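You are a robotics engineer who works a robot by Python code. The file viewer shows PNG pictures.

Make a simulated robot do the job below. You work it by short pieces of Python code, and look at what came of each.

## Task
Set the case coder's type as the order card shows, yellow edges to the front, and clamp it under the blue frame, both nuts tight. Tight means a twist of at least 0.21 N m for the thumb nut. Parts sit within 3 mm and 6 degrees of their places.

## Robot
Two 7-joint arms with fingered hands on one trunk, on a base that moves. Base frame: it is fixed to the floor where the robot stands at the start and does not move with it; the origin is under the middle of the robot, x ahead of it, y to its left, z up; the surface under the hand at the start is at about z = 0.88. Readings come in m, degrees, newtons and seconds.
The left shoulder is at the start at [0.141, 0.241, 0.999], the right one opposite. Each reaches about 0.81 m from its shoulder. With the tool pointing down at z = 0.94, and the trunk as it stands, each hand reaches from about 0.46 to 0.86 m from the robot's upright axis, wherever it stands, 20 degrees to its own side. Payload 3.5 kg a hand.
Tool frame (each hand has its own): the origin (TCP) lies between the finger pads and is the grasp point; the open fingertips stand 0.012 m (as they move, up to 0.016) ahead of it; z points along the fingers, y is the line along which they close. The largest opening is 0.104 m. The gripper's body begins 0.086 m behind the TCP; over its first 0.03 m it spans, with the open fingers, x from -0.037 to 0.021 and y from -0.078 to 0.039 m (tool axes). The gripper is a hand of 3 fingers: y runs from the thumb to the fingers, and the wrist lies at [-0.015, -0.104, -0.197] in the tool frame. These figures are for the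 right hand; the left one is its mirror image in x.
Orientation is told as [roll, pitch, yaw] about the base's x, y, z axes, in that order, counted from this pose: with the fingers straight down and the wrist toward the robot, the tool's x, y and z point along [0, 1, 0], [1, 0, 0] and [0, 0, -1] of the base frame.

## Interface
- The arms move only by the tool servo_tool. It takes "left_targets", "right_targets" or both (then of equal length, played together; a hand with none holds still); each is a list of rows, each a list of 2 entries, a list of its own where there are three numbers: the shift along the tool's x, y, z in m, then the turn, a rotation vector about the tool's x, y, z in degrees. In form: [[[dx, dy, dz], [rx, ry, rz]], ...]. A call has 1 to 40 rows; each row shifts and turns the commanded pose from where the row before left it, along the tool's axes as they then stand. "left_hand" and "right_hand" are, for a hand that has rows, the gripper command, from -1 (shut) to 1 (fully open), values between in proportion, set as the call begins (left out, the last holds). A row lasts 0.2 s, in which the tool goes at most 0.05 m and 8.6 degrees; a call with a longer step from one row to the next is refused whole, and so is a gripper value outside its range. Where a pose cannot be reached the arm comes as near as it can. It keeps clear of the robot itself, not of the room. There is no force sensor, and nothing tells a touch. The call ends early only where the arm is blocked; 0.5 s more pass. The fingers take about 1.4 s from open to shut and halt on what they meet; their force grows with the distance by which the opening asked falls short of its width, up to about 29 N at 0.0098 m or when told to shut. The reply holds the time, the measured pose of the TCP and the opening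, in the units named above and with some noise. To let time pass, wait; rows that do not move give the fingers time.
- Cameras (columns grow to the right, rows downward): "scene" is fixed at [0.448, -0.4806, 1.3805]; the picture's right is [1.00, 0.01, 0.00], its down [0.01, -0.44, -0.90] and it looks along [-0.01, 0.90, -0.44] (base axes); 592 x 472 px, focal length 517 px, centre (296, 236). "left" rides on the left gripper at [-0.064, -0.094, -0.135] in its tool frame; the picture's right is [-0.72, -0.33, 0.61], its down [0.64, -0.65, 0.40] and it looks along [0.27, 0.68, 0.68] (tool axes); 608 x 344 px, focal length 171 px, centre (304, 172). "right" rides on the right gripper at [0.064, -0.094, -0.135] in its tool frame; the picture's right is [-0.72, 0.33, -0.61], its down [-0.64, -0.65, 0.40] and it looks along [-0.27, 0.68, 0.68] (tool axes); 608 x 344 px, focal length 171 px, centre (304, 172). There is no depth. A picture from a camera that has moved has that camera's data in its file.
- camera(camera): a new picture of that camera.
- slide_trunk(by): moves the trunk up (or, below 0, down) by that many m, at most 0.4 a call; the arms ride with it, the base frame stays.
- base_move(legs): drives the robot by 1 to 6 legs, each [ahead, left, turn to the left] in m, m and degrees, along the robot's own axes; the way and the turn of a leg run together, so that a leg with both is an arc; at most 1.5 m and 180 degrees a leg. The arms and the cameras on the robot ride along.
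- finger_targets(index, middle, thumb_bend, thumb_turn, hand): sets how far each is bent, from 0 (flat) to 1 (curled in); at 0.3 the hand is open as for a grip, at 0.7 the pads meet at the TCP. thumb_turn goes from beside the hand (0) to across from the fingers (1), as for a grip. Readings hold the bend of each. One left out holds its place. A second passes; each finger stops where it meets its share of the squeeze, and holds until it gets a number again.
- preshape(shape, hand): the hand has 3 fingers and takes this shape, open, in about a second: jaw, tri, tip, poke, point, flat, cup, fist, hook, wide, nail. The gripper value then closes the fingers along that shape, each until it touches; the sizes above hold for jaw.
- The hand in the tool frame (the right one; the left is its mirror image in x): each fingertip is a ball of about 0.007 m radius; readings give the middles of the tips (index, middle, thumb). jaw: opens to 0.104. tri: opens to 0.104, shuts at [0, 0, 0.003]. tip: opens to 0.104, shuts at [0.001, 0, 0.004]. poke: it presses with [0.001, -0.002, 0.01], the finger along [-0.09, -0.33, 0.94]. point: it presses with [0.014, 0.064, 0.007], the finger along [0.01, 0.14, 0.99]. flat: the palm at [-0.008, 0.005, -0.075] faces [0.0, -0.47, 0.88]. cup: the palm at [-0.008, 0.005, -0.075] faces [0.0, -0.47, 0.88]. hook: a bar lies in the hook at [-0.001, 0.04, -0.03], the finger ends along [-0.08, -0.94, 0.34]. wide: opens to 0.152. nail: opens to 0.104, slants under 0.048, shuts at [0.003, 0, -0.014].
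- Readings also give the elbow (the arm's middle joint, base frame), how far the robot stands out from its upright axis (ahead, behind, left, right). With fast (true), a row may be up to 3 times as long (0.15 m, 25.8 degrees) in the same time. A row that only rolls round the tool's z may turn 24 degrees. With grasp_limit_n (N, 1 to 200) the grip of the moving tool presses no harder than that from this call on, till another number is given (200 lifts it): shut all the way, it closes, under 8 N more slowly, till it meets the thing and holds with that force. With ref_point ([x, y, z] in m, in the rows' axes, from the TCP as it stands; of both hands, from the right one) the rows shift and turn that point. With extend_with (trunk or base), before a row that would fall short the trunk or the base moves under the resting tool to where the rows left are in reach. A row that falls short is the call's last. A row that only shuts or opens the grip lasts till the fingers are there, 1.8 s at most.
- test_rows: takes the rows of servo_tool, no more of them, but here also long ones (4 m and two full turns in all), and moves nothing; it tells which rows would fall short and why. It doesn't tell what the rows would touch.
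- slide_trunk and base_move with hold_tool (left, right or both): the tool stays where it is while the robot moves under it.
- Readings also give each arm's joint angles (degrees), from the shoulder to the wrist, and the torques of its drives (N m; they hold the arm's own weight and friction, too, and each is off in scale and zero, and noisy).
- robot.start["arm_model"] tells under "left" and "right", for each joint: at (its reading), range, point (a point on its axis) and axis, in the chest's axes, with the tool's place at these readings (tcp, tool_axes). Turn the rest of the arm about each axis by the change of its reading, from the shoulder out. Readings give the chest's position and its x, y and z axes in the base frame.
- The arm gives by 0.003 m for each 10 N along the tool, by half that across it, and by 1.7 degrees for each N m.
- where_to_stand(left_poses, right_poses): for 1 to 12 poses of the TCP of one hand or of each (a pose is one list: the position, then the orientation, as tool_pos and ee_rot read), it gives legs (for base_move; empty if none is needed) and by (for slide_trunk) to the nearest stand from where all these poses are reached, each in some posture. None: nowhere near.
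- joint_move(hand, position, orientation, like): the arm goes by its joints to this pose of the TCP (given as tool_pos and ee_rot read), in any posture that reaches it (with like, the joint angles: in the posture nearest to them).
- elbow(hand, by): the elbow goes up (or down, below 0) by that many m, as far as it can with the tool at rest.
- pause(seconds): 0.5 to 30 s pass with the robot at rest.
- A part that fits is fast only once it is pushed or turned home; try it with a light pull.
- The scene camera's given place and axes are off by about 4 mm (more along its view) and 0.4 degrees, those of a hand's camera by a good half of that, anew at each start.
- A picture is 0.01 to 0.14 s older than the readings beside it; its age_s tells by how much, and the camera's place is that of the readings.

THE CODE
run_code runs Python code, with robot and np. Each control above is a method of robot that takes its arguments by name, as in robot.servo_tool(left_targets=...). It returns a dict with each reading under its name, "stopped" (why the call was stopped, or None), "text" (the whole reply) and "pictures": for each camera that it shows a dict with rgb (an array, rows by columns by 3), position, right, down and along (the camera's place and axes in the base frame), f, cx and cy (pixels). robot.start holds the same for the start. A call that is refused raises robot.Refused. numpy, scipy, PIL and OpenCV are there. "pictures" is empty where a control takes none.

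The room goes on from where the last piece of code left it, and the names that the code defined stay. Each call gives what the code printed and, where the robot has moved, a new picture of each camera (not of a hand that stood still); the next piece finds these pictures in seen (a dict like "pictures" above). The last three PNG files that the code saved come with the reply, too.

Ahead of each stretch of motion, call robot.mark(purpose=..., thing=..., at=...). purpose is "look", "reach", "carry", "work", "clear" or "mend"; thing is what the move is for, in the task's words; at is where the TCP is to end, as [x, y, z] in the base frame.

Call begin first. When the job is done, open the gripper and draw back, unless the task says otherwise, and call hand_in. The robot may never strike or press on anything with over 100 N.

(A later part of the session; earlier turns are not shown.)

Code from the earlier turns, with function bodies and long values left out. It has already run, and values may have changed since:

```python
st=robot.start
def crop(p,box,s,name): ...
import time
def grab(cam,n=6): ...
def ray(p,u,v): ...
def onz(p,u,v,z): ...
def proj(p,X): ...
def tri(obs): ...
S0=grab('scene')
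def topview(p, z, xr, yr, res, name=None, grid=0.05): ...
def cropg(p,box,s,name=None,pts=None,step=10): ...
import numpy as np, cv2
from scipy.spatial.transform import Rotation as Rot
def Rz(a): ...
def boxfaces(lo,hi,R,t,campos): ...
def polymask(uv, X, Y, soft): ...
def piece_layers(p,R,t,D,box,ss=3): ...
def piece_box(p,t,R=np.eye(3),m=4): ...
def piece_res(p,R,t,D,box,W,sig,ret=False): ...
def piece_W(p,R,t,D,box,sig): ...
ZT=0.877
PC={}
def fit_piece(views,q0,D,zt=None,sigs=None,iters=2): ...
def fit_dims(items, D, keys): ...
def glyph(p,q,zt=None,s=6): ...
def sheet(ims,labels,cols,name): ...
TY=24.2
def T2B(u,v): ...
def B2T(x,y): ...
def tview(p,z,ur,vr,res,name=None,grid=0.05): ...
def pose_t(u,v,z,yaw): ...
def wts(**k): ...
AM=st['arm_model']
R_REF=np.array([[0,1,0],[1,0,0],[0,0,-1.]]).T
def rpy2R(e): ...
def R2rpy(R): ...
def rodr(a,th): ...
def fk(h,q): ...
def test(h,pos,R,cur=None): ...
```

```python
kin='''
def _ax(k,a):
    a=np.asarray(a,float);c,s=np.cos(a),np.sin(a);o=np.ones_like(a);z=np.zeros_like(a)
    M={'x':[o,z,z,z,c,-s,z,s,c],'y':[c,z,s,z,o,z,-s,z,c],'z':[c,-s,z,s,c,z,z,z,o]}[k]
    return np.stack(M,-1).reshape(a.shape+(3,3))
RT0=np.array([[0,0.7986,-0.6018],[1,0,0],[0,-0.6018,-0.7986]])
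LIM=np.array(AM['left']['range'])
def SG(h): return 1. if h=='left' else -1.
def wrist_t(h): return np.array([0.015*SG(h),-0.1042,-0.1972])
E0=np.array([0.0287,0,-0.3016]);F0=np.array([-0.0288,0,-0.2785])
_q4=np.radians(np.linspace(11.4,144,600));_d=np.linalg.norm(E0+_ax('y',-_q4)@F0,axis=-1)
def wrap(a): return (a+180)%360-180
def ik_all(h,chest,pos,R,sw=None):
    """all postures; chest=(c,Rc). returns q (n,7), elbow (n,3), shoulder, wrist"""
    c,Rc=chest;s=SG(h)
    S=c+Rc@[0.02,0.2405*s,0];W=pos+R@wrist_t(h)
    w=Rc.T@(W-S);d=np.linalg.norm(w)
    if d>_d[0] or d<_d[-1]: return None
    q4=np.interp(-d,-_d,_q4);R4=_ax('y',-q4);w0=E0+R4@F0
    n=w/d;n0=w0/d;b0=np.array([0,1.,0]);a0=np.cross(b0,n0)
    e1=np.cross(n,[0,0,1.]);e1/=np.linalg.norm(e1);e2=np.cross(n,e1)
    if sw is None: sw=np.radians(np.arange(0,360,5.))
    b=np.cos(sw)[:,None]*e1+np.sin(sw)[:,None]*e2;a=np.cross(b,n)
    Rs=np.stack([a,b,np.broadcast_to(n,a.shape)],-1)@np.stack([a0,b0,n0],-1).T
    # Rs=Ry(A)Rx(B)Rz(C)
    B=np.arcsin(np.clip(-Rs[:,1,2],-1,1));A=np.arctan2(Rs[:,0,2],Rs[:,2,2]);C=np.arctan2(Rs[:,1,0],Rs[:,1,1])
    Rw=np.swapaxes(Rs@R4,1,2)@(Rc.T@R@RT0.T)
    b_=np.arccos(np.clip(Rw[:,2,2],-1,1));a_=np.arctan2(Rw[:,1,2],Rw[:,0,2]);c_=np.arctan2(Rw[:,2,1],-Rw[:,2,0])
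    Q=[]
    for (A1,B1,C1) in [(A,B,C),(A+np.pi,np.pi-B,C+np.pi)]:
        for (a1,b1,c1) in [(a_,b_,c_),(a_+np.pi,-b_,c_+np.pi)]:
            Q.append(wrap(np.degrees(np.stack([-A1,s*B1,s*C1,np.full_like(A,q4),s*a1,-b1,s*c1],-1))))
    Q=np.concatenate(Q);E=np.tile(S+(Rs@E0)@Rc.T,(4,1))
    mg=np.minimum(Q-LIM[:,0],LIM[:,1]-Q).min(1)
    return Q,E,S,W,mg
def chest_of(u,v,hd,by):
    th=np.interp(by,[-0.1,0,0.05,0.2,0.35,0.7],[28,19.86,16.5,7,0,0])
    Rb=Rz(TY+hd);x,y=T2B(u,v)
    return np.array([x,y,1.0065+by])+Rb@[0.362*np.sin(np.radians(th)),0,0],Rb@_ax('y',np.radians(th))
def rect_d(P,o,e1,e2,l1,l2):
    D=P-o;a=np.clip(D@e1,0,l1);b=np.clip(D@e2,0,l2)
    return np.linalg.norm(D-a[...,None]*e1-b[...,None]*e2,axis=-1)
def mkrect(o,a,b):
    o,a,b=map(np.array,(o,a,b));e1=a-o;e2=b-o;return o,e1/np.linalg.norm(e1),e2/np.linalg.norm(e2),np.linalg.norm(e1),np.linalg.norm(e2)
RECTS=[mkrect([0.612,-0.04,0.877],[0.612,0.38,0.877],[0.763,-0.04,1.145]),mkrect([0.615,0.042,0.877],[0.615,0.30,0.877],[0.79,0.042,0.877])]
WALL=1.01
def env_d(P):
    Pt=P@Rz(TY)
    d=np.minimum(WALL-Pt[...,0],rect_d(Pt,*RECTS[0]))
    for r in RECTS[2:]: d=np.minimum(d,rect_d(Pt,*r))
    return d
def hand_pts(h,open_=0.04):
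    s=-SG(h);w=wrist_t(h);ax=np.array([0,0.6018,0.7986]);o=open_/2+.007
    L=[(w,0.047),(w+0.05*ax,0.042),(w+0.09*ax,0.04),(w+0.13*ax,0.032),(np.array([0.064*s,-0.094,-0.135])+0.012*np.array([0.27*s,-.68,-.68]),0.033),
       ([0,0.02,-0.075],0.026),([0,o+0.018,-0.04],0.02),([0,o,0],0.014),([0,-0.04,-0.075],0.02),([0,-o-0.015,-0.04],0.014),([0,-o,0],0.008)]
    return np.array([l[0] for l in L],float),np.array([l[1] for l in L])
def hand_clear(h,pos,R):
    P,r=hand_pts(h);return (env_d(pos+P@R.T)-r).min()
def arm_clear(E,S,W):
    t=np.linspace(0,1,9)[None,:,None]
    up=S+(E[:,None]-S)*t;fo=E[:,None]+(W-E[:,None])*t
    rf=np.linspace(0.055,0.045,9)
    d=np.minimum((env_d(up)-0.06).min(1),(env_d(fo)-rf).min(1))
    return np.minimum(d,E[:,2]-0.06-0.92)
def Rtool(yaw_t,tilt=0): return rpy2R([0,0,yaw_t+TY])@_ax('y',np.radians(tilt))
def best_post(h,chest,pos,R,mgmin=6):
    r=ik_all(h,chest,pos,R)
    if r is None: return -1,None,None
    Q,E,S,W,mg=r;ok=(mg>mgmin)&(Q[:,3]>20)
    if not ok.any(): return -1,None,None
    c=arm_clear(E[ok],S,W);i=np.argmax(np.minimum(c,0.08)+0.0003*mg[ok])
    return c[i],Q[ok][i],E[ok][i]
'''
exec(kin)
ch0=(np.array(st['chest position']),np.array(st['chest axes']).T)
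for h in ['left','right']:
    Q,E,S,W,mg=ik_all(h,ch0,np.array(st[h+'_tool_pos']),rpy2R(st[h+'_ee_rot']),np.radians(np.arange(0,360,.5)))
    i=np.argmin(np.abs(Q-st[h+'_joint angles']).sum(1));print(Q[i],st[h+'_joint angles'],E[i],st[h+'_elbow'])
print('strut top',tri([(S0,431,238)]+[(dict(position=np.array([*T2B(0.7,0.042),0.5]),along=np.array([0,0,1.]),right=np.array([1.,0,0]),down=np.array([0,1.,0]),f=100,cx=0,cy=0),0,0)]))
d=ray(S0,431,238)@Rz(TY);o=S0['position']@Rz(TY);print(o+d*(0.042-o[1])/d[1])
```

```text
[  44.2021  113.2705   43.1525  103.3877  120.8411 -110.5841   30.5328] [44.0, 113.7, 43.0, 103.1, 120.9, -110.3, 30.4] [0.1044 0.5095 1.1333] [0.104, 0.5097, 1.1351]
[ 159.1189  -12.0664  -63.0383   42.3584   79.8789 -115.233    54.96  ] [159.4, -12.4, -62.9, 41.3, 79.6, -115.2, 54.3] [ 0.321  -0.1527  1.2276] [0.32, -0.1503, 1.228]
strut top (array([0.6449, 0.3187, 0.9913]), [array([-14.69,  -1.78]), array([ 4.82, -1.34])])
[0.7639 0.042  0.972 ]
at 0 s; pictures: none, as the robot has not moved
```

```python
RECTS.append(mkrect([0.791,0.042,0.877],[0.791,0.30,0.877],[0.732,0.042,1.09]))
ZG=ZT+0.024
def ppos(n,z=ZG): return np.array([PC[n][0],PC[n][1],z])
def phead(n): return wrap(PC[n][2]-TY)
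for n in ['B','1c','.b','1b','1a','2b','2c','2e','4']:
    for dl in [0,90,180,-90]:
        yaw=wrap(phead(n)+dl)
        s='%3s d=%4d yaw=%5.0f '%(n,dl,yaw)
        for h in ['left','right']:
            s+=' | '+h[0]+' '+' '.join('%5.0f'%(1000*hand_clear(h,ppos(n),Rtool(yaw,t))) for t in [-40,-20,0,20,40])
        print(s)
print((Rtool(0,20)@wrist_t('left'))@Rz(TY))
```

```text
B d=   0 yaw= -176  | l   -28   -24   -20   -15   -11 | r   -27   -22   -17   -13    -9
  B d=  90 yaw=  -86  | l   -45    11    24   -28   -32 | r   -37    -5    39     6   -36
  B d= 180 yaw=    4  | l   -29   -15   -16    -7    45 | r   -33   -19   -14     8    25
  B d= -90 yaw=   94  | l    26    42    25   -20   -51 | r    30    56    63    -3   -60
 1c d=   0 yaw=  -25  | l     3     8    14    20    19 | r     3     8    14    20    20
 1c d=  90 yaw=   65  | l    -7    31    25   -16   -44 | r    -2    24    35    -1   -53
 1c d= 180 yaw=  155  | l   -33   -57   -80   -99  -116 | r   -17   -44   -73  -101  -126
 1c d= -90 yaw= -115  | l  -142   -91   -31    31    48 | r  -132  -104   -63   -15    34
 .b d=   0 yaw=   74  | l   -31   -38     9    42    22 | r   -37   -19     7    42    14
 .b d=  90 yaw=  164  | l    -3     2     6     4   -12 | r    -3     2     6    -3   -18
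 .b d= 180 yaw= -106  | l   -42    13    27   -24   -27 | r   -33    -2    36     8   -41
 .b d= -90 yaw=  -16  | l   -19   -32   -38   -44   -44 | r   -16   -25   -45   -42   -46
 1b d=   0 yaw=   68  | l     4    29    68    59    30 | r    16    32    55    74    22
 1b d=  90 yaw=  158  | l    45    24     4   -13   -30 | r    57    34     8   -17   -39
 1b d= 180 yaw= -112  | l   -57    -5    49     0   -26 | r   -47   -18    23    28   -28
 1b d= -90 yaw=  -22  | l     1     1   -25   -27    30 | r    11    -9   -35    -1    -4
 1a d=   0 yaw=   78  | l    89   102   114    71    40 | r    94   107   121    87    31
 1a d=  90 yaw=  168  | l    68    57    46    33    20 | r    67    54    40    27    15
 1a d= 180 yaw= -102  | l   -11    44    25    -0   -39 | r    -2    29    29   -19   -45
 1a d= -90 yaw=  -12  | l   -28   -43    13    77   123 | r   -27   -26   -10    26    79
 2b d=   0 yaw=  140  | l    57    53    51    54    56 | r    57    53    51    54    44
 2b d=  90 yaw= -130  | l    40    46     1   -10   -37 | r    51    64    13   -24   -43
 2b d= 180 yaw=  -40  | l   -35   -43   -28    19    51 | r   -43   -36   -26    -4    34
 2b d= -90 yaw=   50  | l    14    31    56    85   114 | r    25    49    72    98   114
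 2c d=   0 yaw=   -7  | l   -25    19    73   119   153 | r   -25   -12    35    88   139
 2c d=  90 yaw=   83  | l    94   102   115   120    89 | r    94   102   115   126    80
 2c d= 180 yaw=  173  | l   118   112   104    96    87 | r   115   108   101    93    87
 2c d= -90 yaw=  -97  | l    57    15    -6   -17     4 | r    66    39   -13    -6    -0
 2e d=   0 yaw= -173  | l    41     8     1   -33   -40 | r    41    34   -19   -35   -41
 2e d=  90 yaw=  -83  | l   -14   -41    -9     2     8 | r   -26   -22   -33     2     8
 2e d= 180 yaw=    7  | l   -19    -2    23    47    47 | r   -19    -2    23    47    47
 2e d= -90 yaw=   97  | l     1    -6   -13    -7     6 | r     1    -6   -13    -7     6
  4 d=   0 yaw= -159  | l   -46   -12    17    27    17 | r   -31   -27   -10    14    27
  4 d=  90 yaw=  -69  | l    -2    30    35    35    35 | r   -29    18    35    35    35
  4 d= 180 yaw=   21  | l    21    21    20    14     7 | r    21    21    20    14     7
  4 d= -90 yaw=  111  | l    41    41     8   -22   -37 | r    41    41    41    -0   -39
[-0.1042 -0.0534  0.1904]
at 0 s; pictures: none, as the robot has not moved
```

```python
HU,HV,HYAW=0.4495,0.3305,23.5   # holder centre (table frame), heading (base)
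def pocket(row,i,z=None):
    c=np.r_[T2B(HU,HV),0]+Rz(HYAW)@[0.0288*(1 if row=='b' else -1),(3.5-i)*0.0225,0]
    c[2]=ZG+0.008 if z is None else z
    return c
far=['B','1c','.b','1b','1a','2b','2c','2e']
def evalstand(h,u,v,hd,by,names=far,dls=(0,180,90,-90),tilts=(-20,0,20,35)):
    ch=chest_of(u,v,hd,by);out={}
    for n in names:
        best=(-1,None,None)
        for dl in dls:
            for t in tilts:
                R=Rtool(wrap(phead(n)+dl),t);hc=HC[h,n,dl,t]
                if hc<0.01 or min(hc,.05)<best[0]: continue
                c=min(hc,best_post(h,ch,ppos(n),R)[0],0.05)-(0.001 if dl%180 else 0)-abs(t)*1e-5
                if c>best[0]: best=(c,dl,t)
        out[n]=best
    return out
HC={(h,n,dl,t):hand_clear(h,ppos(n),Rtool(wrap(phead(n)+dl),t)) for h in['left','right'] for n in PC for dl in(0,180,90,-90) for t in (-35,-20,0,20,35)}
def holder_ok(h,u,v,hd,by):
    ch=chest_of(u,v,hd,by)
    return ''.join('Y' if all(best_post(h,ch,pocket(r,i),Rtool(y))[0]>0.01 for r,i in [('b',0),('f',0),('b',7),('f',7)]) else '-' for y in (0,90,180,-90))
t0=time.time();res=[]
for h in ['left','right']:
  for by,u in [(0,0.06),(0.2,0.17),(0.3,0.17)]:
    for v in [-0.4,-0.3,-0.2,-0.1,0,0.1,0.2]:
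      for hd in ([0,-30,-60,-80] if h=='left' else [0,30,60,80]):
        o=evalstand(h,u,v,hd,by);sc=sum(max(x[0],0) for x in o.values())
        res.append((sc,h,by,u,v,hd,o))
print(time.time()-t0)
res.sort(key=lambda r:-r[0])
for hh in ['left','right']:
  for sc,h,by,u,v,hd,o in [r for r in res if r[1]==hh][:14]:
    print(h,by,u,v,hd,holder_ok(h,u,v,hd,by),' '.join('%s:%d/%s/%s'%(n,1000*max(x[0],-.099),x[1],x[2]) for n,x in o.items()))
```

```text
6.916014671325684
left 0.3 0.17 -0.2 -80 -Y-- B:41/-90/-20 1c:23/90/0 .b:34/0/20 1b:50/0/0 1a:50/0/0 2b:50/0/0 2c:50/0/0 2e:46/180/35
left 0.2 0.17 0 -80 ---- B:41/-90/-20 1c:23/90/0 .b:28/0/35 1b:50/0/0 1a:50/0/0 2b:50/0/0 2c:50/0/0 2e:46/180/35
left 0.3 0.17 -0.3 -60 -Y-- B:41/-90/-20 1c:23/90/0 .b:27/0/20 1b:50/0/0 1a:50/0/0 2b:50/0/0 2c:50/0/0 2e:46/180/20
left 0.3 0.17 -0.1 -80 YYY- B:41/-90/-20 1c:23/90/0 .b:26/0/35 1b:50/0/0 1a:50/0/0 2b:50/0/0 2c:50/0/0 2e:46/180/20
left 0.3 0.17 -0.3 -80 ---- B:40/-90/-20 1c:23/90/0 .b:23/0/20 1b:50/0/0 1a:50/0/0 2b:50/0/0 2c:50/0/0 2e:46/180/20
left 0.2 0.17 -0.4 -60 ---- B:41/-90/-20 1c:23/90/0 .b:42/0/20 1b:50/0/0 1a:50/0/0 2b:50/0/0 2c:50/0/0 2e:23/180/0
left 0.2 0.17 -0.3 -80 ---- B:41/-90/-20 1c:23/90/0 .b:40/0/20 1b:50/0/0 1a:50/0/0 2b:50/0/0 2c:50/0/0 2e:23/180/0
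left 0.3 0.17 -0.2 -60 YY-- B:41/-90/-20 1c:20/90/0 .b:18/0/20 1b:50/0/0 1a:50/0/0 2b:50/0/0 2c:50/0/0 2e:46/180/20
left 0.2 0.17 -0.3 -30 YYY- B:41/-90/-20 1c:17/90/0 .b:16/0/20 1b:50/0/0 1a:50/0/0 2b:50/0/0 2c:50/0/0 2e:46/180/35
left 0.2 0.17 -0.3 -60 -Y-- B:41/-90/-20 1c:23/90/0 .b:42/0/20 1b:50/0/0 1a:50/0/0 2b:50/0/0 2c:50/0/0 2e:-99/None/None
left 0.2 0.17 -0.2 -60 -YY- B:41/-90/-20 1c:23/90/0 .b:42/0/20 1b:50/0/0 1a:50/0/0 2b:50/0/0 2c:50/0/0 2e:-99/None/None
left 0.2 0.17 -0.2 -80 -Y-- B:41/-90/-20 1c:23/90/0 .b:42/0/20 1b:50/0/0 1a:50/0/0 2b:50/0/0 2c:50/0/0 2e:-99/None/None
left 0.2 0.17 -0.1 -80 YYY- B:41/-90/-20 1c:23/90/0 .b:42/0/20 1b:50/0/0 1a:50/0/0 2b:50/0/0 2c:50/180/0 2e:-99/None/None
left 0 0.06 0 -80 ---- B:41/-90/-20 1c:6/90/0 .b:10/0/20 1b:50/0/0 1a:50/0/0 2b:50/0/0 2c:50/0/0 2e:46/180/35
right 0.3 0.17 -0.2 80 -Y-- B:49/-90/0 1c:34/90/0 .b:42/0/20 1b:50/0/0 1a:50/0/0 2b:50/0/0 2c:50/180/0 2e:46/180/20
right 0.2 0.17 0 60 Y-Y- B:49/-90/0 1c:34/90/0 .b:42/0/20 1b:50/0/0 1a:50/0/0 2b:50/0/0 2c:50/180/0 2e:46/180/35
right 0.3 0.17 -0.1 80 YY-- B:49/-90/0 1c:34/90/0 .b:33/0/20 1b:50/0/0 1a:50/0/0 2b:50/0/0 2c:50/180/0 2e:46/180/20
right 0.3 0.17 -0.1 60 -Y-- B:49/-90/0 1c:34/90/0 .b:30/0/20 1b:50/0/0 1a:50/0/0 2b:50/0/0 2c:50/180/0 2e:46/180/20
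right 0.2 0.17 -0.3 80 ---- B:49/-90/0 1c:34/90/0 .b:42/0/20 1b:50/0/0 1a:50/0/0 2b:50/0/0 2c:50/180/0 2e:33/0/-20
right 0.2 0.17 -0.2 60 ---- B:49/-90/0 1c:34/90/0 .b:42/0/20 1b:50/0/0 1a:50/0/0 2b:50/0/0 2c:50/180/0 2e:33/0/-20
right 0.2 0.17 -0.2 80 -Y-- B:49/-90/0 1c:34/90/0 .b:42/0/20 1b:50/0/0 1a:50/0/0 2b:50/0/0 2c:50/180/0 2e:33/0/-20
right 0.2 0.17 -0.1 60 -Y-- B:49/-90/0 1c:34/90/0 .b:42/0/20 1b:50/0/0 1a:50/0/0 2b:50/0/0 2c:50/180/0 2e:33/0/-20
right 0.2 0.17 -0.1 80 Y-Y- B:49/-90/0 1c:34/90/0 .b:42/0/20 1b:50/0/0 1a:50/0/0 2b:50/0/0 2c:50/180/0 2e:33/0/-20
right 0.3 0.17 0 60 YY-- B:49/-90/0 1c:27/90/0 .b:19/0/20 1b:50/0/0 1a:50/0/0 2b:50/0/0 2c:50/180/0 2e:46/180/20
right 0.2 0.17 0 80 --YY B:46/-90/0 1c:24/90/0 .b:20/0/20 1b:50/0/0 1a:50/0/0 2b:50/0/0 2c:50/180/0 2e:46/180/20
right 0 0.06 -0.1 60 YY-- B:48/-90/-20 1c:13/90/-20 .b:20/0/20 1b:50/0/0 1a:50/0/0 2b:50/0/0 2c:50/180/0 2e:46/180/35
right 0 0.06 -0.2 60 -Y-- B:49/-90/0 1c:21/90/-20 .b:19/0/20 1b:50/0/0 1a:50/0/0 2b:50/0/0 2c:50/180/0 2e:33/0/-20
right 0.2 0.17 0 30 -Y-- B:49/-90/0 1c:11/90/0 .b:13/0/20 1b:50/0/0 1a:50/0/0 2b:50/0/0 2c:50/180/0 2e:46/180/35
at 0 s; pictures: none, as the robot has not moved
```

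```python
def pin_poses(x,y,hdb,by):
    u,v=B2T(x,y);ch=chest_of(u,v,hdb-TY,by);out={}
    for h in ['left','right']:
        s=SG(h);S=ch[0]+ch[1]@[0.02,0.2405*s,0];L=[]
        for az,el in [(-35,35),(30,25),(100,25),(60,65)]:
            d=Rz(hdb+s*az)@[np.cos(np.radians(el)),0,np.sin(np.radians(el))]
            R=rpy2R([0,-55-el*0.6,hdb+s*az]);pos=S+0.555*d-R@wrist_t(h)
            r=ik_all(h,ch,pos,R)
            if r is not None and r[4].max()>3: L.append([*map(float,pos),*map(float,R2rpy(R))])
        out[h+'_poses']=L
    return out
t0=time.time()
for x,y,hd,by in [(0,0,0,0.2),(0.075,0.3,60,0.2),(0.225,0.3,60,0.2),(0.375,0.3,0,0.2),(0.15,0,0,0.2),(0.15,0.075,0,0.2),(0.225,0,0,0.2),(0.225,-0.15,0,0.2)]:
    k=pin_poses(x,y,hd,by);r=robot.where_to_stand(**k);print((x,y,hd,by),B2T(x,y),[len(a) for a in k.values()],r['text'].replace('\n',' '),round(time.time()-t0,1))
```

```text
(0, 0, 0, 0.2) [0. 0.] [4, 4] legs: [[0.075, 0.0, 0.0]] by: 0.4 0.6
(0.075, 0.3, 60, 0.2) [0.1914 0.2429] [4, 4] legs: [[0.075, 0.3, 0.0], [0.0, 0.0, 60.0]] by: 0.3 1.1
(0.225, 0.3, 60, 0.2) [0.3282 0.1814] [4, 4] legs: None by: None 1.6
(0.375, 0.3, 0, 0.2) [0.465  0.1199] [4, 4] legs: None by: None 2.1
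(0.15, 0, 0, 0.2) [ 0.1368 -0.0615] [4, 4] legs: None by: None 2.6
(0.15, 0.075, 0, 0.2) [0.1676 0.0069] [4, 4] legs: None by: None 3.1
(0.225, 0, 0, 0.2) [ 0.2052 -0.0922] [4, 4] legs: None by: None 3.6
(0.225, -0.15, 0, 0.2) [ 0.1437 -0.2291] [4, 4] legs: None by: None 4.1
at 0 s; pictures: scene
```

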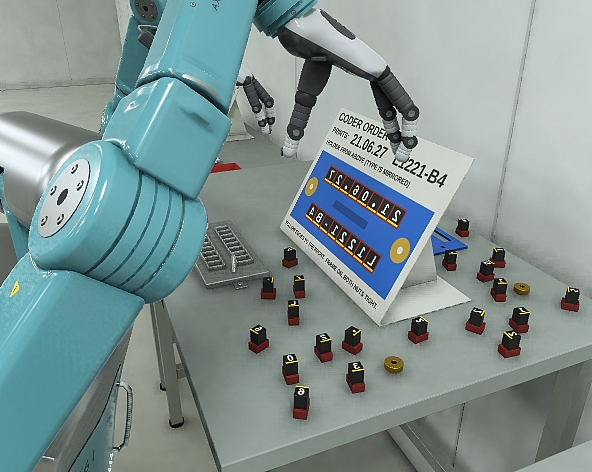

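```python
def pin_poses(x,y,hdb,by,rad=0.545):
    u,v=B2T(x,y);ch=chest_of(u,v,hdb-TY,by);out={}
    for h in ['left','right']:
        s=SG(h);S=ch[0]+ch[1]@[0.02,0.2405*s,0];L=[]
        for az,el in [(-20,30),(30,25),(100,25)]:
            d=Rz(hdb+s*az)@[np.cos(np.radians(el)),0,np.sin(np.radians(el))]
            R=rpy2R([0,-55-el*0.6,hdb+s*az]);pos=S+rad*d-R@wrist_t(h)
            r=ik_all(h,ch,pos,R)
            if r is not None and r[4].max()>3: L.append([*map(float,pos),*map(float,R2rpy(R))])
        out[h+'_poses']=L
    return out
OKS=set();t0=time.time();LOG=[]
def probe(x,y,hd,by):
    r=robot.where_to_stand(**pin_poses(x,y,hd,by))
    if r['legs'] is None: return None
    X=np.zeros(3)
    for l in r['legs']: X+=l
    o=(round(X[0],3),round(X[1],3),round(X[2]),r['by']);OKS.add(o);return o
for hd in [0,60]:
  for y in [-0.3,-0.15,0,0.15,0.3]:
    for x in [0.075,0.15,0.225,0.3]:
        u,v=B2T(x,y)
        if 0.05<u<0.28:
            o=probe(x,y,hd,0.2);print((x,y,hd),B2T(x,y).round(3),'->',o,None if o is None else B2T(o[0],o[1]).round(3))
print(time.time()-t0)
```

```text
(0.225, -0.3, 0) [ 0.082 -0.366] -> None None
(0.3, -0.3, 0) [ 0.151 -0.397] -> None None
(0.15, -0.15, 0) [ 0.075 -0.198] -> None None
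(0.225, -0.15, 0) [ 0.144 -0.229] -> None None
(0.3, -0.15, 0) [ 0.212 -0.26 ] -> None None
(0.075, 0, 0) [ 0.068 -0.031] -> (np.float64(0.075), np.float64(0.0), 0, 0.4) [ 0.068 -0.031]
(0.15, 0, 0) [ 0.137 -0.061] -> None None
(0.225, 0, 0) [ 0.205 -0.092] -> None None
(0.3, 0, 0) [ 0.274 -0.123] -> None None
(0.075, 0.15, 0) [0.13  0.106] -> (np.float64(0.075), np.float64(0.15), 0, 0.4) [0.13  0.106]
(0.15, 0.15, 0) [0.198 0.075] -> None None
(0.225, 0.15, 0) [0.267 0.045] -> None None
(0.075, 0.3, 0) [0.191 0.243] -> (np.float64(0.075), np.float64(0.3), 0, 0.3) [0.191 0.243]
(0.15, 0.3, 0) [0.26  0.212] -> None None
(0.225, -0.3, 60) [ 0.082 -0.366] -> None None
(0.3, -0.3, 60) [ 0.151 -0.397] -> None None
(0.15, -0.15, 60) [ 0.075 -0.198] -> None None
(0.225, -0.15, 60) [ 0.144 -0.229] -> None None
(0.3, -0.15, 60) [ 0.212 -0.26 ] -> None None
(0.075, 0, 60) [ 0.068 -0.031] -> (np.float64(0.075), np.float64(0.075), 60, 0.4) [0.099 0.038]
(0.15, 0, 60) [ 0.137 -0.061] -> None None
(0.225, 0, 60) [ 0.205 -0.092] -> None None
(0.3, 0, 60) [ 0.274 -0.123] -> None None
(0.075, 0.15, 60) [0.13  0.106] -> (np.float64(0.075), np.float64(0.225), 60, 0.4) [0.161 0.174]
(0.15, 0.15, 60) [0.198 0.075] -> None None
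(0.225, 0.15, 60) [0.267 0.045] -> None None
(0.075, 0.3, 60) [0.191 0.243] -> (np.float64(0.075), np.float64(0.3), 60, 0.3) [0.191 0.243]
(0.15, 0.3, 60) [0.26  0.212] -> None None
15.074592351913452
at 0 s; pictures: scene
```

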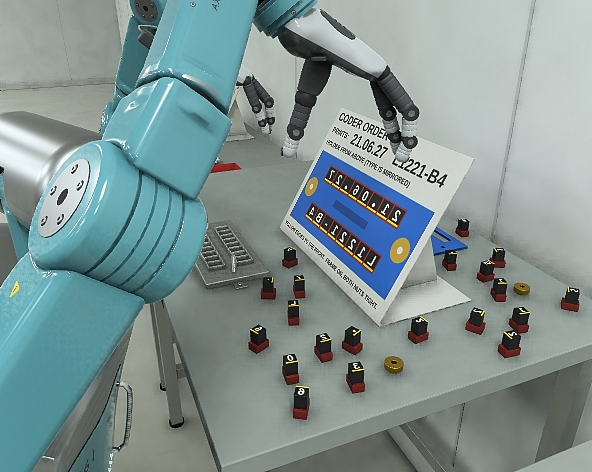

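```python
for x,y,hd in [(0.075,0.375,0),(0.075,0.45,0),(0.075,0.6,0),(0,0.525,0),(0,0.6,0),(-0.075,0.6,0),(-0.15,0.75,0),(0.15,-0.45,0),(0.15,-0.3,0),(0.075,-0.3,0),(0.075,-0.15,0),(0.225,-0.6,0),(0.075,0.15,120),(0.075,0.15,90),(0.075,0.15,-60),(0.075,0.15,30),(0.075,0.0,-60)]:
    o=probe(x,y,hd,0.2);print((x,y,hd),B2T(x,y).round(3),'->',o,None if o is None else B2T(o[0],o[1]).round(3))
```

```text
(0.075, 0.375, 0) [0.222 0.311] -> (np.float64(0.075), np.float64(0.375), 0, 0.3) [0.222 0.311]
(0.075, 0.45, 0) [0.253 0.38 ] -> None None
(0.075, 0.6, 0) [0.314 0.517] -> None None
(0, 0.525, 0) [0.215 0.479] -> (np.float64(0.0), np.float64(0.525), 0, 0.3) [0.215 0.479]
(0, 0.6, 0) [0.246 0.547] -> None None
(-0.075, 0.6, 0) [0.178 0.578] -> (np.float64(-0.075), np.float64(0.6), 0, 0.4) [0.178 0.578]
(-0.15, 0.75, 0) [0.171 0.746] -> None None
(0.15, -0.45, 0) [-0.048 -0.472] -> (np.float64(0.225), np.float64(-0.45), 0, 0.4) [ 0.021 -0.503]
(0.15, -0.3, 0) [ 0.014 -0.335] -> (np.float64(0.15), np.float64(-0.3), 0, 0.4) [ 0.014 -0.335]
(0.075, -0.3, 0) [-0.055 -0.304] -> (np.float64(0.15), np.float64(-0.3), 0, 0.4) [ 0.014 -0.335]
(0.075, -0.15, 0) [ 0.007 -0.168] -> (np.float64(0.075), np.float64(-0.15), 0, 0.4) [ 0.007 -0.168]
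(0.225, -0.6, 0) [-0.041 -0.64 ] -> (np.float64(0.3), np.float64(-0.6), 0, 0.4) [ 0.028 -0.67 ]
(0.075, 0.15, 120) [0.13  0.106] -> None None
(0.075, 0.15, 90) [0.13  0.106] -> (np.float64(0.075), np.float64(0.225), 90, 0.4) [0.161 0.174]
(0.075, 0.15, -60) [0.13  0.106] -> (np.float64(0.075), np.float64(0.075), -60, 0.4) [0.099 0.038]
(0.075, 0.15, 30) [0.13  0.106] -> (np.float64(0.15), np.float64(0.225), 15, 0.3) [0.229 0.144]
(0.075, 0.0, -60) [ 0.068 -0.031] -> (np.float64(0.075), np.float64(-0.075), -60, 0.4) [ 0.038 -0.099]
at 0 s; pictures: scene
```

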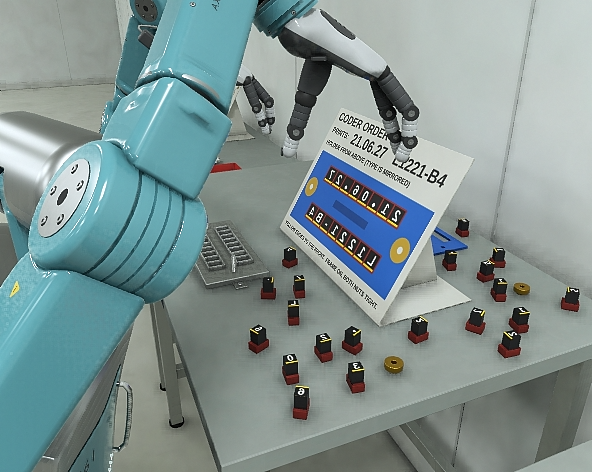

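```python
def umax(v,by):
    um=np.interp(by,[0,0.1,0.2],[0.04,0.1,0.19])
    if abs(v+0.14)<0.325: um=min(um,0.36-np.sqrt(0.325**2-(v+0.14)**2))
    if v<-0.14: um=min(um,0.035)
    return um
t0=time.time();res=[]
for h in ['left','right']:
  for by in [0,0.1,0.2,0.3]:
    for v in [-0.45,-0.35,-0.25,-0.15,-0.05,0,0.05,0.1,0.15,0.2]:
      u=umax(v,by)
      for hd in ([0,-20,-40,-60,-80,-100] if h=='left' else [0,20,40,60,80,100]):
        o=evalstand(h,u,v,hd,by);sc=sum(max(x[0],-0.02) for x in o.values())
        res.append((sc,h,by,u,v,hd,o))
print(time.time()-t0)
res.sort(key=lambda r:-r[0])
for hh in ['left','right']:
  for sc,h,by,u,v,hd,o in [r for r in res if r[1]==hh][:20]:
    print(h,by,round(u,3),v,hd,holder_ok(h,u,v,hd,by),' '.join('%s:%d/%s/%s'%(n,1000*max(x[0],-.099),x[1],x[2]) for n,x in o.items()))
```

```text
16.155614137649536
left 0.3 0.19 0.15 -80 ---Y B:22/90/0 1c:27/-90/20 .b:26/180/0 1b:46/0/0 1a:50/0/0 2b:50/0/0 2c:50/0/0 2e:46/180/20
left 0.2 0.19 0.15 -80 ---- B:23/-90/-20 1c:26/-90/20 .b:21/180/0 1b:50/0/0 1a:50/0/0 2b:50/0/0 2c:50/0/0 2e:46/180/20
left 0.2 0.19 0.2 -80 ---- B:19/90/0 1c:27/-90/20 .b:21/180/0 1b:45/0/0 1a:50/0/0 2b:50/0/0 2c:50/0/0 2e:46/180/20
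left 0.1 0.096 0.05 -80 --Y- B:38/-90/-20 1c:8/90/0 .b:9/0/20 1b:50/0/0 1a:50/0/0 2b:50/0/0 2c:50/0/0 2e:46/180/35
left 0.2 0.19 0.15 -100 ---- B:33/-90/-20 1c:10/90/0 .b:10/0/35 1b:50/0/0 1a:50/0/0 2b:50/0/0 2c:50/0/0 2e:46/180/20
left 0.3 0.19 0.15 -100 --YY B:28/-90/-20 1c:15/90/0 .b:9/0/20 1b:50/0/0 1a:50/0/0 2b:50/0/0 2c:50/0/0 2e:46/180/20
left 0.3 0.19 0.2 -100 ---Y B:20/90/0 1c:12/-90/20 .b:19/180/0 1b:50/0/0 1a:50/0/0 2b:50/0/0 2c:50/0/0 2e:46/180/20
left 0.2 0.19 0.2 -100 ---- B:28/-90/-20 1c:8/-90/20 .b:12/180/0 1b:50/0/0 1a:50/0/0 2b:50/0/0 2c:50/0/0 2e:46/180/20
left 0.1 0.096 0.05 -100 --Y- B:40/-90/-20 1c:3/90/0 .b:6/0/20 1b:50/0/0 1a:50/0/0 2b:50/0/0 2c:50/0/0 2e:46/180/35
left 0.3 0.19 0.2 -80 ---- B:20/90/0 1c:19/-90/20 .b:26/180/0 1b:31/0/0 1a:49/0/-20 2b:49/-90/0 2c:50/0/0 2e:46/180/20
left 0.1 0.067 0 -80 Y-Y- B:39/-90/-20 1c:2/90/0 .b:5/0/20 1b:50/0/0 1a:50/0/0 2b:50/0/0 2c:50/0/0 2e:46/180/35
left 0.2 0.141 0.1 -100 --Y- B:36/-90/-20 1c:6/90/0 .b:4/0/20 1b:50/0/0 1a:50/0/0 2b:50/0/0 2c:50/0/0 2e:46/180/20
left 0.2 0.19 0.15 -60 ---- B:15/90/0 1c:19/-90/20 .b:17/180/0 1b:34/0/0 1a:50/0/0 2b:48/-90/20 2c:49/0/20 2e:46/180/20
left 0 0.04 -0.05 -60 --Y- B:40/-90/-20 1c:-4/90/0 .b:0/0/20 1b:50/0/0 1a:50/0/0 2b:50/0/0 2c:50/0/0 2e:46/180/20
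left 0.1 0.1 0.1 -100 --Y- B:38/-90/-20 1c:-3/90/0 .b:0/0/20 1b:50/0/0 1a:50/0/0 2b:50/0/0 2c:50/0/0 2e:46/180/35
left 0.1 0.048 -0.05 -80 YYY- B:41/-90/-20 1c:-10/90/-20 .b:-1/0/20 1b:50/0/0 1a:50/0/0 2b:50/0/0 2c:50/0/0 2e:46/180/35
left 0.1 0.1 0.1 -80 ---- B:34/-90/-20 1c:-5/90/0 .b:-3/0/20 1b:50/0/0 1a:50/0/0 2b:50/0/0 2c:50/0/0 2e:46/180/20
left 0 0.035 -0.25 -60 ---- B:41/-90/-20 1c:-1/90/-20 .b:-99/None/None 1b:50/0/0 1a:50/0/0 2b:50/0/0 2c:50/0/0 2e:46/180/20
left 0 0.04 0 -80 -YY- B:41/-90/-20 1c:-10/90/-20 .b:-11/0/20 1b:50/0/0 1a:50/0/0 2b:50/0/0 2c:50/0/0 2e:46/180/20
left 0.2 0.141 0.1 -80 ---Y B:29/-90/-20 1c:-8/90/0 .b:-1/180/0 1b:50/0/0 1a:50/0/0 2b:50/0/0 2c:50/0/0 2e:46/180/20
right 0.2 0.19 0.15 40 --YY B:42/-90/-20 1c:17/90/0 .b:14/0/20 1b:50/0/0 1a:50/0/0 2b:50/0/0 2c:50/180/0 2e:46/180/20
right 0.1 0.096 0.05 40 Y-Y- B:47/-90/-20 1c:1/90/-20 .b:5/0/20 1b:50/0/0 1a:50/0/0 2b:50/0/0 2c:50/180/0 2e:46/180/35
right 0.2 0.19 0.15 60 ---Y B:31/-90/-20 1c:15/90/0 .b:6/0/20 1b:50/0/0 1a:50/0/0 2b:50/0/0 2c:50/180/0 2e:46/180/20
right 0.3 0.19 0.15 80 ---Y B:22/180/35 1c:13/90/0 .b:16/180/0 1b:48/0/0 1a:50/0/0 2b:50/0/0 2c:49/0/20 2e:46/180/20
right 0.1 0.096 0.05 60 --YY B:38/-90/-20 1c:0/90/0 .b:2/0/20 1b:50/0/0 1a:50/0/0 2b:50/0/0 2c:50/180/0 2e:46/180/20
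right 0.2 0.19 0.2 60 ---- B:22/180/35 1c:9/90/0 .b:5/180/0 1b:50/0/0 1a:50/0/0 2b:50/0/0 2c:50/180/0 2e:46/180/20
right 0.2 0.141 0.1 40 Y-Y- B:42/-90/-20 1c:-2/90/0 .b:-2/0/20 1b:50/0/0 1a:50/0/0 2b:50/0/0 2c:50/180/0 2e:46/180/20
right 0 0.035 -0.15 60 YY-- B:48/-90/-20 1c:6/90/-20 .b:-99/None/None 1b:50/0/0 1a:50/0/0 2b:50/0/0 2c:49/0/20 2e:46/180/35
right 0 0.035 -0.25 60 ---- B:48/-90/-20 1c:5/0/35 .b:-99/None/None 1b:50/0/0 1a:50/0/0 2b:50/0/0 2c:49/0/20 2e:46/180/20
right 0.2 0.141 0.1 60 --YY B:34/-90/-20 1c:0/90/0 .b:-1/0/20 1b:50/0/0 1a:50/0/0 2b:50/0/0 2c:50/180/0 2e:46/180/20
right 0.3 0.19 0.15 60 Y-YY B:26/-90/-20 1c:7/90/0 .b:-3/180/0 1b:50/0/0 1a:50/0/0 2b:50/0/0 2c:50/180/0 2e:46/180/20
right 0.1 0.1 0.1 40 --Y- B:40/-90/-20 1c:-6/90/-20 .b:-3/0/20 1b:50/0/0 1a:50/0/0 2b:50/0/0 2c:50/180/0 2e:46/180/20
right 0 0.035 -0.15 40 ---- B:48/-90/-20 1c:0/0/35 .b:-99/None/None 1b:50/0/0 1a:50/0/0 2b:50/0/0 2c:49/0/20 2e:46/180/20
right 0 0.035 -0.35 80 ---- B:48/-90/-20 1c:0/0/35 .b:-99/None/None 1b:50/0/0 1a:50/0/0 2b:50/0/0 2c:49/0/20 2e:46/180/20
right 0.2 0.19 0.2 40 --YY B:32/-90/-20 1c:0/90/0 .b:-3/0/20 1b:50/0/0 1a:50/0/0 2b:50/0/0 2c:50/180/0 2e:46/180/20
right 0 0.04 -0.05 40 -Y-- B:48/-90/-20 1c:0/90/-20 .b:-99/None/None 1b:50/0/0 1a:50/0/0 2b:50/0/0 2c:49/0/20 2e:46/180/20
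right 0.2 0.19 0.15 80 ---- B:22/180/35 1c:8/90/0 .b:9/180/0 1b:38/0/0 1a:50/0/0 2b:49/-90/0 2c:49/0/20 2e:46/180/35
right 0.1 0.067 0 60 Y-Y- B:41/-90/-20 1c:-6/90/-20 .b:-7/0/20 1b:50/0/0 1a:50/0/0 2b:50/0/0 2c:50/180/0 2e:46/180/20
right 0 0.035 -0.25 80 YY-- B:48/-90/-20 1c:-1/0/35 .b:-99/None/None 1b:50/0/0 1a:50/0/0 2b:50/0/0 2c:49/0/20 2e:46/180/20
right 0.1 0.035 -0.15 60 YY-- B:48/-90/-20 1c:-5/0/35 .b:-99/None/None 1b:50/0/0 1a:50/0/0 2b:50/0/0 2c:50/180/0 2e:46/180/20
at 0 s; pictures: none, as the robot has not moved
```

```python
SW=np.radians(np.arange(0,360,6.))
def path_score(h,ch,poses,cl=0.015,ret=False,maxjump=28):
    prev=None;hist=[]
    for pos,R in poses:
        r=ik_all(h,ch,pos,R,SW)
        if r is None: return (-99,None) if ret else -99
        Q,E,S,W,mg=r
        sc=np.minimum(mg,(Q[:,3]-12)*1.5);c=arm_clear(E,S,W);sc=np.where(c<cl,np.minimum(sc,(c-cl)*1000),sc)
        El=(E-ch[0])@ch[1];sc=np.where((El[:,1]*SG(h)<0.19)&(El[:,0]<0.22),-50,sc)
        bp=None
        if prev is not None:
            D=np.abs(Q[:,None]-prev[0][None]).max(-1)
            M=np.where(D<maxjump,prev[1][None]-D*0.002,-99);bp=M.argmax(1);sc=np.minimum(sc,M.max(1))
        prev=(Q,sc);hist.append((Q,E,bp))
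    if not ret: return prev[1].max()
    i=prev[1].argmax();out=[]
    for Q,E,bp in hist[::-1]:
        out.append(np.r_[Q[i],E[i]]);i=bp[i] if bp is not None else None
    return prev[1].max(),np.array(out[::-1])
def transfer(p0,y0,p1,y1,tilt=0,n=9,lift=0.06):
    out=[(p0,Rtool(y0,tilt))]
    for s in np.linspace(0,1,n):
        out.append((p0+(p1-p0)*s+[0,0,lift],Rtool(y0+(y1-y0)*s,tilt)))
    return out+[(p1,Rtool(y1,tilt))]
near=[('7',0,'b',0),('L',0,'f',7),('6',0,'b',3),('0',0,'b',4),('.a',0,'b',2),('2a',0,'b',1),('2e',180,'f',4),('4',180,'f',0),('-',0,'f',2)]
t0=time.time();res=[]
for by in [0.1,0.2,0.3]:
  for u,v in [(0,0),(0.06,0),(0,0.1),(0.1,0.1),(0,0.2),(0.1,0.2),(0.1,0.3),(0,0.3),(0.19,0.3)]:
    if u>umax(v,by): continue
    for hd in [0,20,40]:
        ch=chest_of(u,v,hd,by)
        sc=[path_score('right',ch,transfer(ppos(n),(phead(n)+dl+90)%360-90,pocket(r,i),dl)) for n,dl,r,i in near]
        res.append((np.sum(np.clip(sc,-10,25)),by,u,v,hd,np.round(sc)))
print(time.time()-t0)
res.sort(key=lambda r:-r[0])
for r in res[:25]: print(r[1:])
```

```text
29.255122184753418
(0.3, 0, 0.3, 20, array([29.,  9.,  7., 15., 10., 21., 33., 22., 11.]))
(0.3, 0, 0.2, 20, array([ 19.,  17.,   5.,  17.,  29.,  24.,  19., -99.,  12.]))
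(0.3, 0.1, 0.3, 0, array([18.,  7.,  3., 11., 16., 19., 22., -0.,  4.]))
(0.1, 0, 0.3, 0, array([18.,  6.,  1., 11., 13., 19., 17.,  3.,  7.]))
(0.3, 0, 0.2, 40, array([ 19.,   1., -99.,   3.,  14.,  11.,  32.,  25.,   8.]))
(0.3, 0, 0.1, 40, array([ 26.,   9., -99.,   6.,  22.,  16.,  33., -99.,   8.]))
(0.2, 0, 0.3, 0, array([ 18.,  14.,   9.,  19., -99.,  22.,  17., -99.,   5.]))
(0.2, 0, 0.2, 20, array([ 23.,   3., -99.,   3.,  16.,  13.,  27., -99.,   4.]))
(0.3, 0, 0.3, 0, array([ 14.,  27.,  23.,  32., -99.,  19., -99., -99., -99.]))
(0.3, 0, 0.3, 40, array([ 12., -99., -99.,   1.,   9.,   7.,  35.,  20.,   3.]))
(0.2, 0, 0.1, 40, array([ 15., -99., -99., -99.,  10.,   3.,  24.,  21.,   6.]))
(0.2, 0, 0.3, 20, array([ 16., -99., -99.,   1.,   6.,   8.,  30.,  22.,  -9.]))
(0.1, 0, 0.2, 20, array([ 16., -99., -99., -99.,  11.,   5.,  23.,  18.,   4.]))
(0.3, 0.1, 0.2, 20, array([ 17., -99., -99., -99.,  13.,   7.,  29.,   6.,  -2.]))
(0.2, 0, 0.2, 0, array([ -4.,  22.,   7.,  16.,   7.,   1., -99., -99.,   7.]))
(0.1, 0, 0.1, 20, array([  5.,   5., -99., -99.,  15.,  10.,  15., -99.,  12.]))
(0.3, 0.1, 0.3, 20, array([  9., -99., -99., -99.,   6.,   2.,  33.,  15.,   3.]))
(0.3, 0.1, 0.2, 0, array([ -3.,  15.,   1.,  14.,   7.,   2.,  -4., -99.,   6.]))
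(0.2, 0.1, 0.3, 0, array([ 14., -99., -99., -99.,  10.,   6.,  27.,   9.,  -9.]))
(0.1, 0, 0.2, 0, array([ -2.,  15., -99.,  14.,   7.,   3.,  -0., -99.,   6.]))
(0.2, 0, 0.1, 20, array([  0.,  13., -99.,   7.,  13.,   7., -99., -99.,  11.]))
(0.3, 0, 0.1, 20, array([-99.,  26.,   5.,  17.,   4., -99., -99., -99.,   6.]))
(0.1, 0, 0, 40, array([ 16., -99., -99., -99.,  12., -37.,  17., -99.,  19.]))
(0.3, 0.19, 0.3, 0, array([ 10., -99., -99., -99.,   1.,   2.,  28.,  10.,  -6.]))
(0.3, 0.1, 0.1, 40, array([ 10., -99., -99., -99.,   5., -99.,  13.,  12.,   3.]))
at 0 s; pictures: none, as the robot has not moved
```

```python
import matplotlib
matplotlib.use('Agg')
import matplotlib.pyplot as plt
def mgmap(h,by,yaw,z=0.93):
    ch=chest_of(0,0,-TY,by);xs=np.arange(0.15,0.9,0.025);ys=np.arange(-0.7,0.5,0.025);M=np.full((len(xs),len(ys)),-20.)
    for i,x in enumerate(xs):
        for j,y in enumerate(ys):
            r=ik_all(h,ch,np.array([x,y,z]),rpy2R([0,0,yaw]),SW[::2])
            if r is None: continue
            Q,E,S,W,mg=r;El=(E-ch[0])@ch[1]
            ok=(E[:,2]>0.99)&~((El[:,1]*SG(h)<0.19)&(El[:,0]<0.22))&(Q[:,1]<90)
            if ok.any(): M[i,j]=min(mg[ok].max(),(Q[0,3]-12)*1.5)
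    return M
fig,ax=plt.subplots(4,7,figsize=(20,9))
for a,by in zip(ax,[0,0.2,0.3,0.42]):
    for b,yaw in zip(a,[-120,-70,-25,20,65,110,155]):
        b.imshow(mgmap('right',by,yaw)[::-1,::-1],extent=[0.49,-0.71,0.14,0.89],vmin=-5,vmax=45,cmap='turbo');b.set_title('by %.2f yaw %d'%(by,yaw));b.grid(alpha=.3)
plt.tight_layout();plt.savefig('a.png',dpi=80);plt.close()
```

```text
Traceback (most recent call last):
  File "code18", line 2, in <module>
    import matplotlib
ModuleNotFoundError: No module named 'matplotlib'
at 0 s; pictures: none, as the robot has not moved
```

```python
def mgmap(h,by,yaw,z=0.93):
    ch=chest_of(0,0,-TY,by);xs=np.arange(0.15,0.9,0.025);ys=np.arange(-0.7,0.5,0.025);M=np.full((len(xs),len(ys)),-20.)
    for i,x in enumerate(xs):
        for j,y in enumerate(ys):
            r=ik_all(h,ch,np.array([x,y,z]),rpy2R([0,0,yaw]),SW[::2])
            if r is None: continue
            Q,E,S,W,mg=r;El=(E-ch[0])@ch[1]
            ok=(E[:,2]>0.99)&~((El[:,1]*SG(h)<0.19)&(El[:,0]<0.22))&(Q[:,1]<90)
            if ok.any(): M[i,j]=min(mg[ok].max(),(Q[0,3]-12)*1.5)
    return M
ims=[];lab=[]
for by in [0,0.2,0.3,0.42]:
    for yaw in [-120,-70,-25,20,65,110,155]:
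        M=mgmap('right',by,yaw)[::-1,::-1]
        im=cv2.applyColorMap(np.uint8(np.clip((M+5)/50,0,1)*255),cv2.COLORMAP_TURBO)[...,::-1]
        im=cv2.resize(im,None,fx=4.5,fy=4.5,interpolation=cv2.INTER_NEAREST).copy()
        for x in [0.3,0.5,0.7]: cv2.line(im,(0,int((0.8875-x)*180)),(220,int((0.8875-x)*180)),(255,255,255),1)
        for y in [-0.4,0,0.4]: cv2.line(im,(int((0.4875-y)*180),0),(int((0.4875-y)*180),140),(255,255,255),1)
        ims.append(im);lab.append('by %.2f yaw %d'%(by,yaw))
sheet(ims,lab,7,'a.png')
```

```text
at 0 s; pictures: a.png
```

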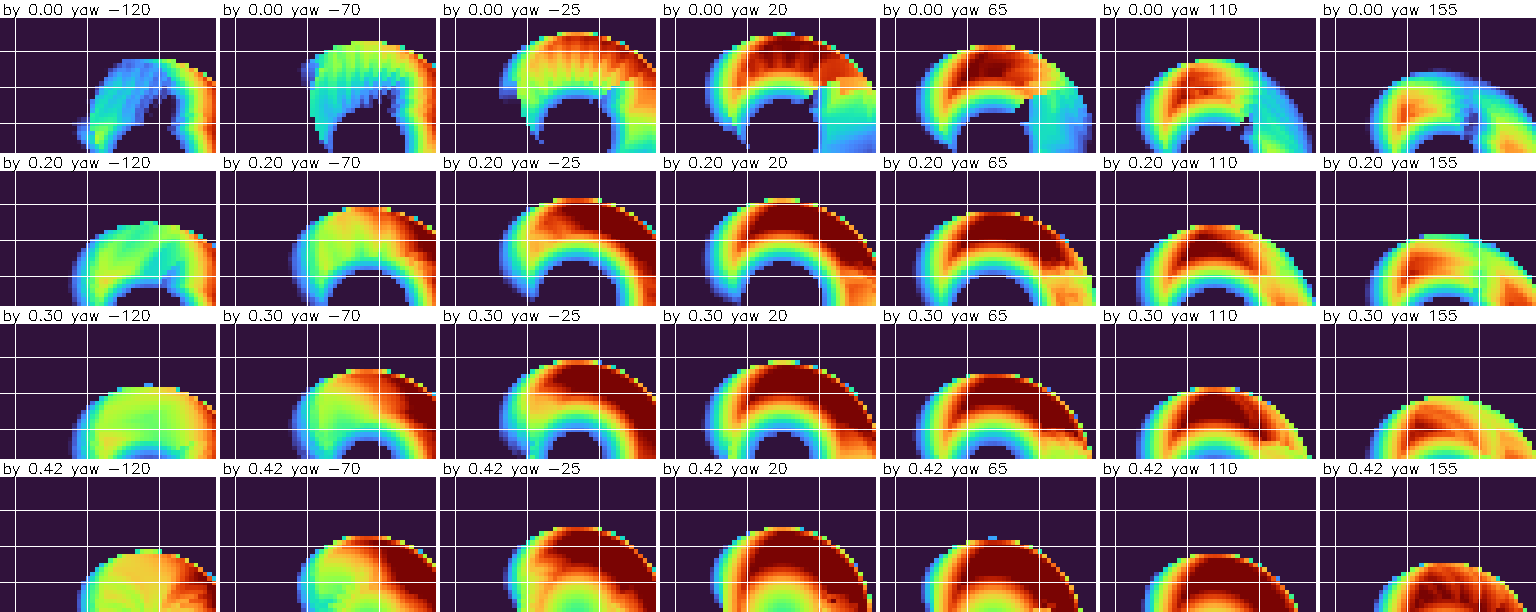

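```python
t0=time.time();res=[]
for by in [0.35,0.42]:
  for u,v in [(0.06,0),(0.06,0.15),(0.14,0.1),(0.06,0.25),(0.12,0.22),(0.19,0.15),(0.19,0.25),(0.12,0.33),(0.19,0.35)]:
    for hd in [-10,10,25,40,55]:
        ch=chest_of(u,v,hd,by)
        sc=[path_score('right',ch,transfer(ppos(n),(phead(n)+dl+90)%360-90,pocket(r,i),dl)) for n,dl,r,i in near]
        res.append((np.sum(np.clip(sc,-10,30)),by,u,v,hd,np.round(sc)))
print(time.time()-t0)
res.sort(key=lambda r:-r[0])
for r in res[:25]: print(r[1:])
```

```text
45.62183952331543
(0.42, 0.06, 0.25, 40, array([26., 13., 12., 15., 23., 20., 40., 30., 21.]))
(0.42, 0.06, 0.25, 25, array([ 28.,  21.,  16.,  23.,  27.,  29.,  33., -99.,  23.]))
(0.42, 0.06, 0.15, 55, array([23., 12.,  9., 12., 20., 17., 34., 28., 19.]))
(0.42, 0.12, 0.33, 25, array([22., 11., 11., 14., 19., 17., 44., 27., 16.]))
(0.42, 0.12, 0.33, 10, array([ 28.,  17.,  17.,  21., -99.,  26.,  33.,  11.,  25.]))
(0.42, 0.06, 0.15, 40, array([ 24.,  18.,  11.,  17.,  24.,  24.,  35., -99.,  20.]))
(0.42, 0.19, 0.35, 10, array([21., 10., 10., 13., 18., 16., 41., 24., 16.]))
(0.42, 0.12, 0.22, 40, array([19., 10.,  8., 10., 16., 14., 33., 24., 17.]))
(0.35, 0.06, 0.25, 25, array([26.,  8.,  3., 11., 19., 18., 38., 17., 14.]))
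(0.42, 0.12, 0.22, 25, array([ 21.,  15.,  11.,  15.,  22.,  21.,  31., -99.,  19.]))
(0.42, 0.06, 0.25, 55, array([18.,  8.,  8., 11., 15., 14., 30., 23., 13.]))
(0.42, 0.19, 0.25, 25, array([18.,  9.,  7.,  9., 15., 12., 30., 20., 17.]))
(0.35, 0.12, 0.33, 10, array([21.,  5.,  4.,  9., 18., 15., 37., 21., 13.]))
(0.42, 0.19, 0.35, -10, array([ 21.,  19.,  19.,  23., -99.,  25.,  20., -50.,  26.]))
(0.35, 0.06, 0.25, 10, array([ 15.,  19.,  12.,  21.,  24.,  20.,  14., -99.,  15.]))
(0.35, 0.19, 0.35, -10, array([18.,  6.,  6., 11., 19., 17., 24.,  6., 14.]))
(0.42, 0.14, 0.1, 55, array([17.,  9.,  7.,  7., 14., 10., 22., 23., 10.]))
(0.42, 0.12, 0.33, 40, array([14.,  7.,  5.,  9., 12., 12., 29., 19., 10.]))
(0.42, 0.19, 0.35, 25, array([13.,  6.,  7.,  8., 11., 10., 30., 17., 10.]))
(0.42, 0.19, 0.25, 10, array([  9.,  14.,  10.,  14.,  20.,  15.,  22., -99.,  16.]))
(0.35, 0.12, 0.33, -10, array([ 15.,  18.,  17.,  24., -99.,  19.,  12., -99.,  19.]))
(0.42, 0.14, 0.1, 40, array([  7.,  14.,   7.,  10.,  20.,  14.,  26., -99.,  12.]))
(0.42, 0.06, 0.25, 10, array([  9.,  31.,  24.,  30., -99.,  15., -99., -99.,  20.]))
(0.42, 0.19, 0.15, 40, array([16.,  8.,  7.,  3., 12., 10., 20., 14.,  4.]))
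(0.35, 0.06, 0.15, 25, array([ 10.,  16.,   2.,  13.,  21.,  16.,  12., -99.,  13.]))
at 0 s; pictures: none, as the robot has not moved
```

```python
robot.mark(purpose='reach',thing='type 7',at=[float(x) for x in ppos('7',ZT+0.031)])
cur=robot.slide_trunk(by=0.4)
print(cur['text'])
```

```text
clock: 5.4
left_tool_pos: [0.3269, 0.3866, 1.5658]
left_ee_rot: [0.0, 0.3, 0.0]
left_width: 0.1032
left_shape: jaw
left_bend: [0.3, 0.3, 0.3, 0.97]
left_fingertips: [[-0.0053, 0.0584, 0.0028], [0.011, 0.0587, 0.0036], [0.0003, -0.0587, 0.0025]]
left_joint angles: [13.0, 125.6, 31.0, 94.1, 121.8, -88.7, 20.9]
left_joint torques: [3.78, 8.62, 3.71, -3.36, -0.04, 0.42, -0.03]
left_elbow: [0.0135, 0.4764, 1.5949]
right_tool_pos: [0.3749, 0.0552, 1.6988]
right_ee_rot: [0.3, -10.6, 0.0]
right_width: 0.1036
right_shape: jaw
right_bend: [0.3, 0.3, 0.3, 0.97]
right_fingertips: [[0.0053, 0.0578, 0.0025], [-0.0109, 0.059, 0.0038], [0.0, -0.0593, 0.0022]]
right_joint angles: [151.8, -22.8, -51.5, 16.0, 60.6, -110.2, 37.6]
right_joint torques: [7.07, 7.69, 1.55, 0.08, -0.36, 0.53, 0.02]
right_elbow: [0.145, -0.1031, 1.6461]
trunk travel left (down, up): [-0.501, 0.253]
robot x, y, heading: [0.0012, 0.0031, -0.0]
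stands out: [0.447, 0.24, 0.552, 0.309]
chest position: [0.008, -0.0009, 1.4076]
chest axes: [[0.9997, 0.0, -0.0225], [0.0, 1.0, 0.0], [0.0225, 0.0, 0.9997]]
the right hand was carried 0.116 m aside
at 5 s; pictures: scene, right, left
```

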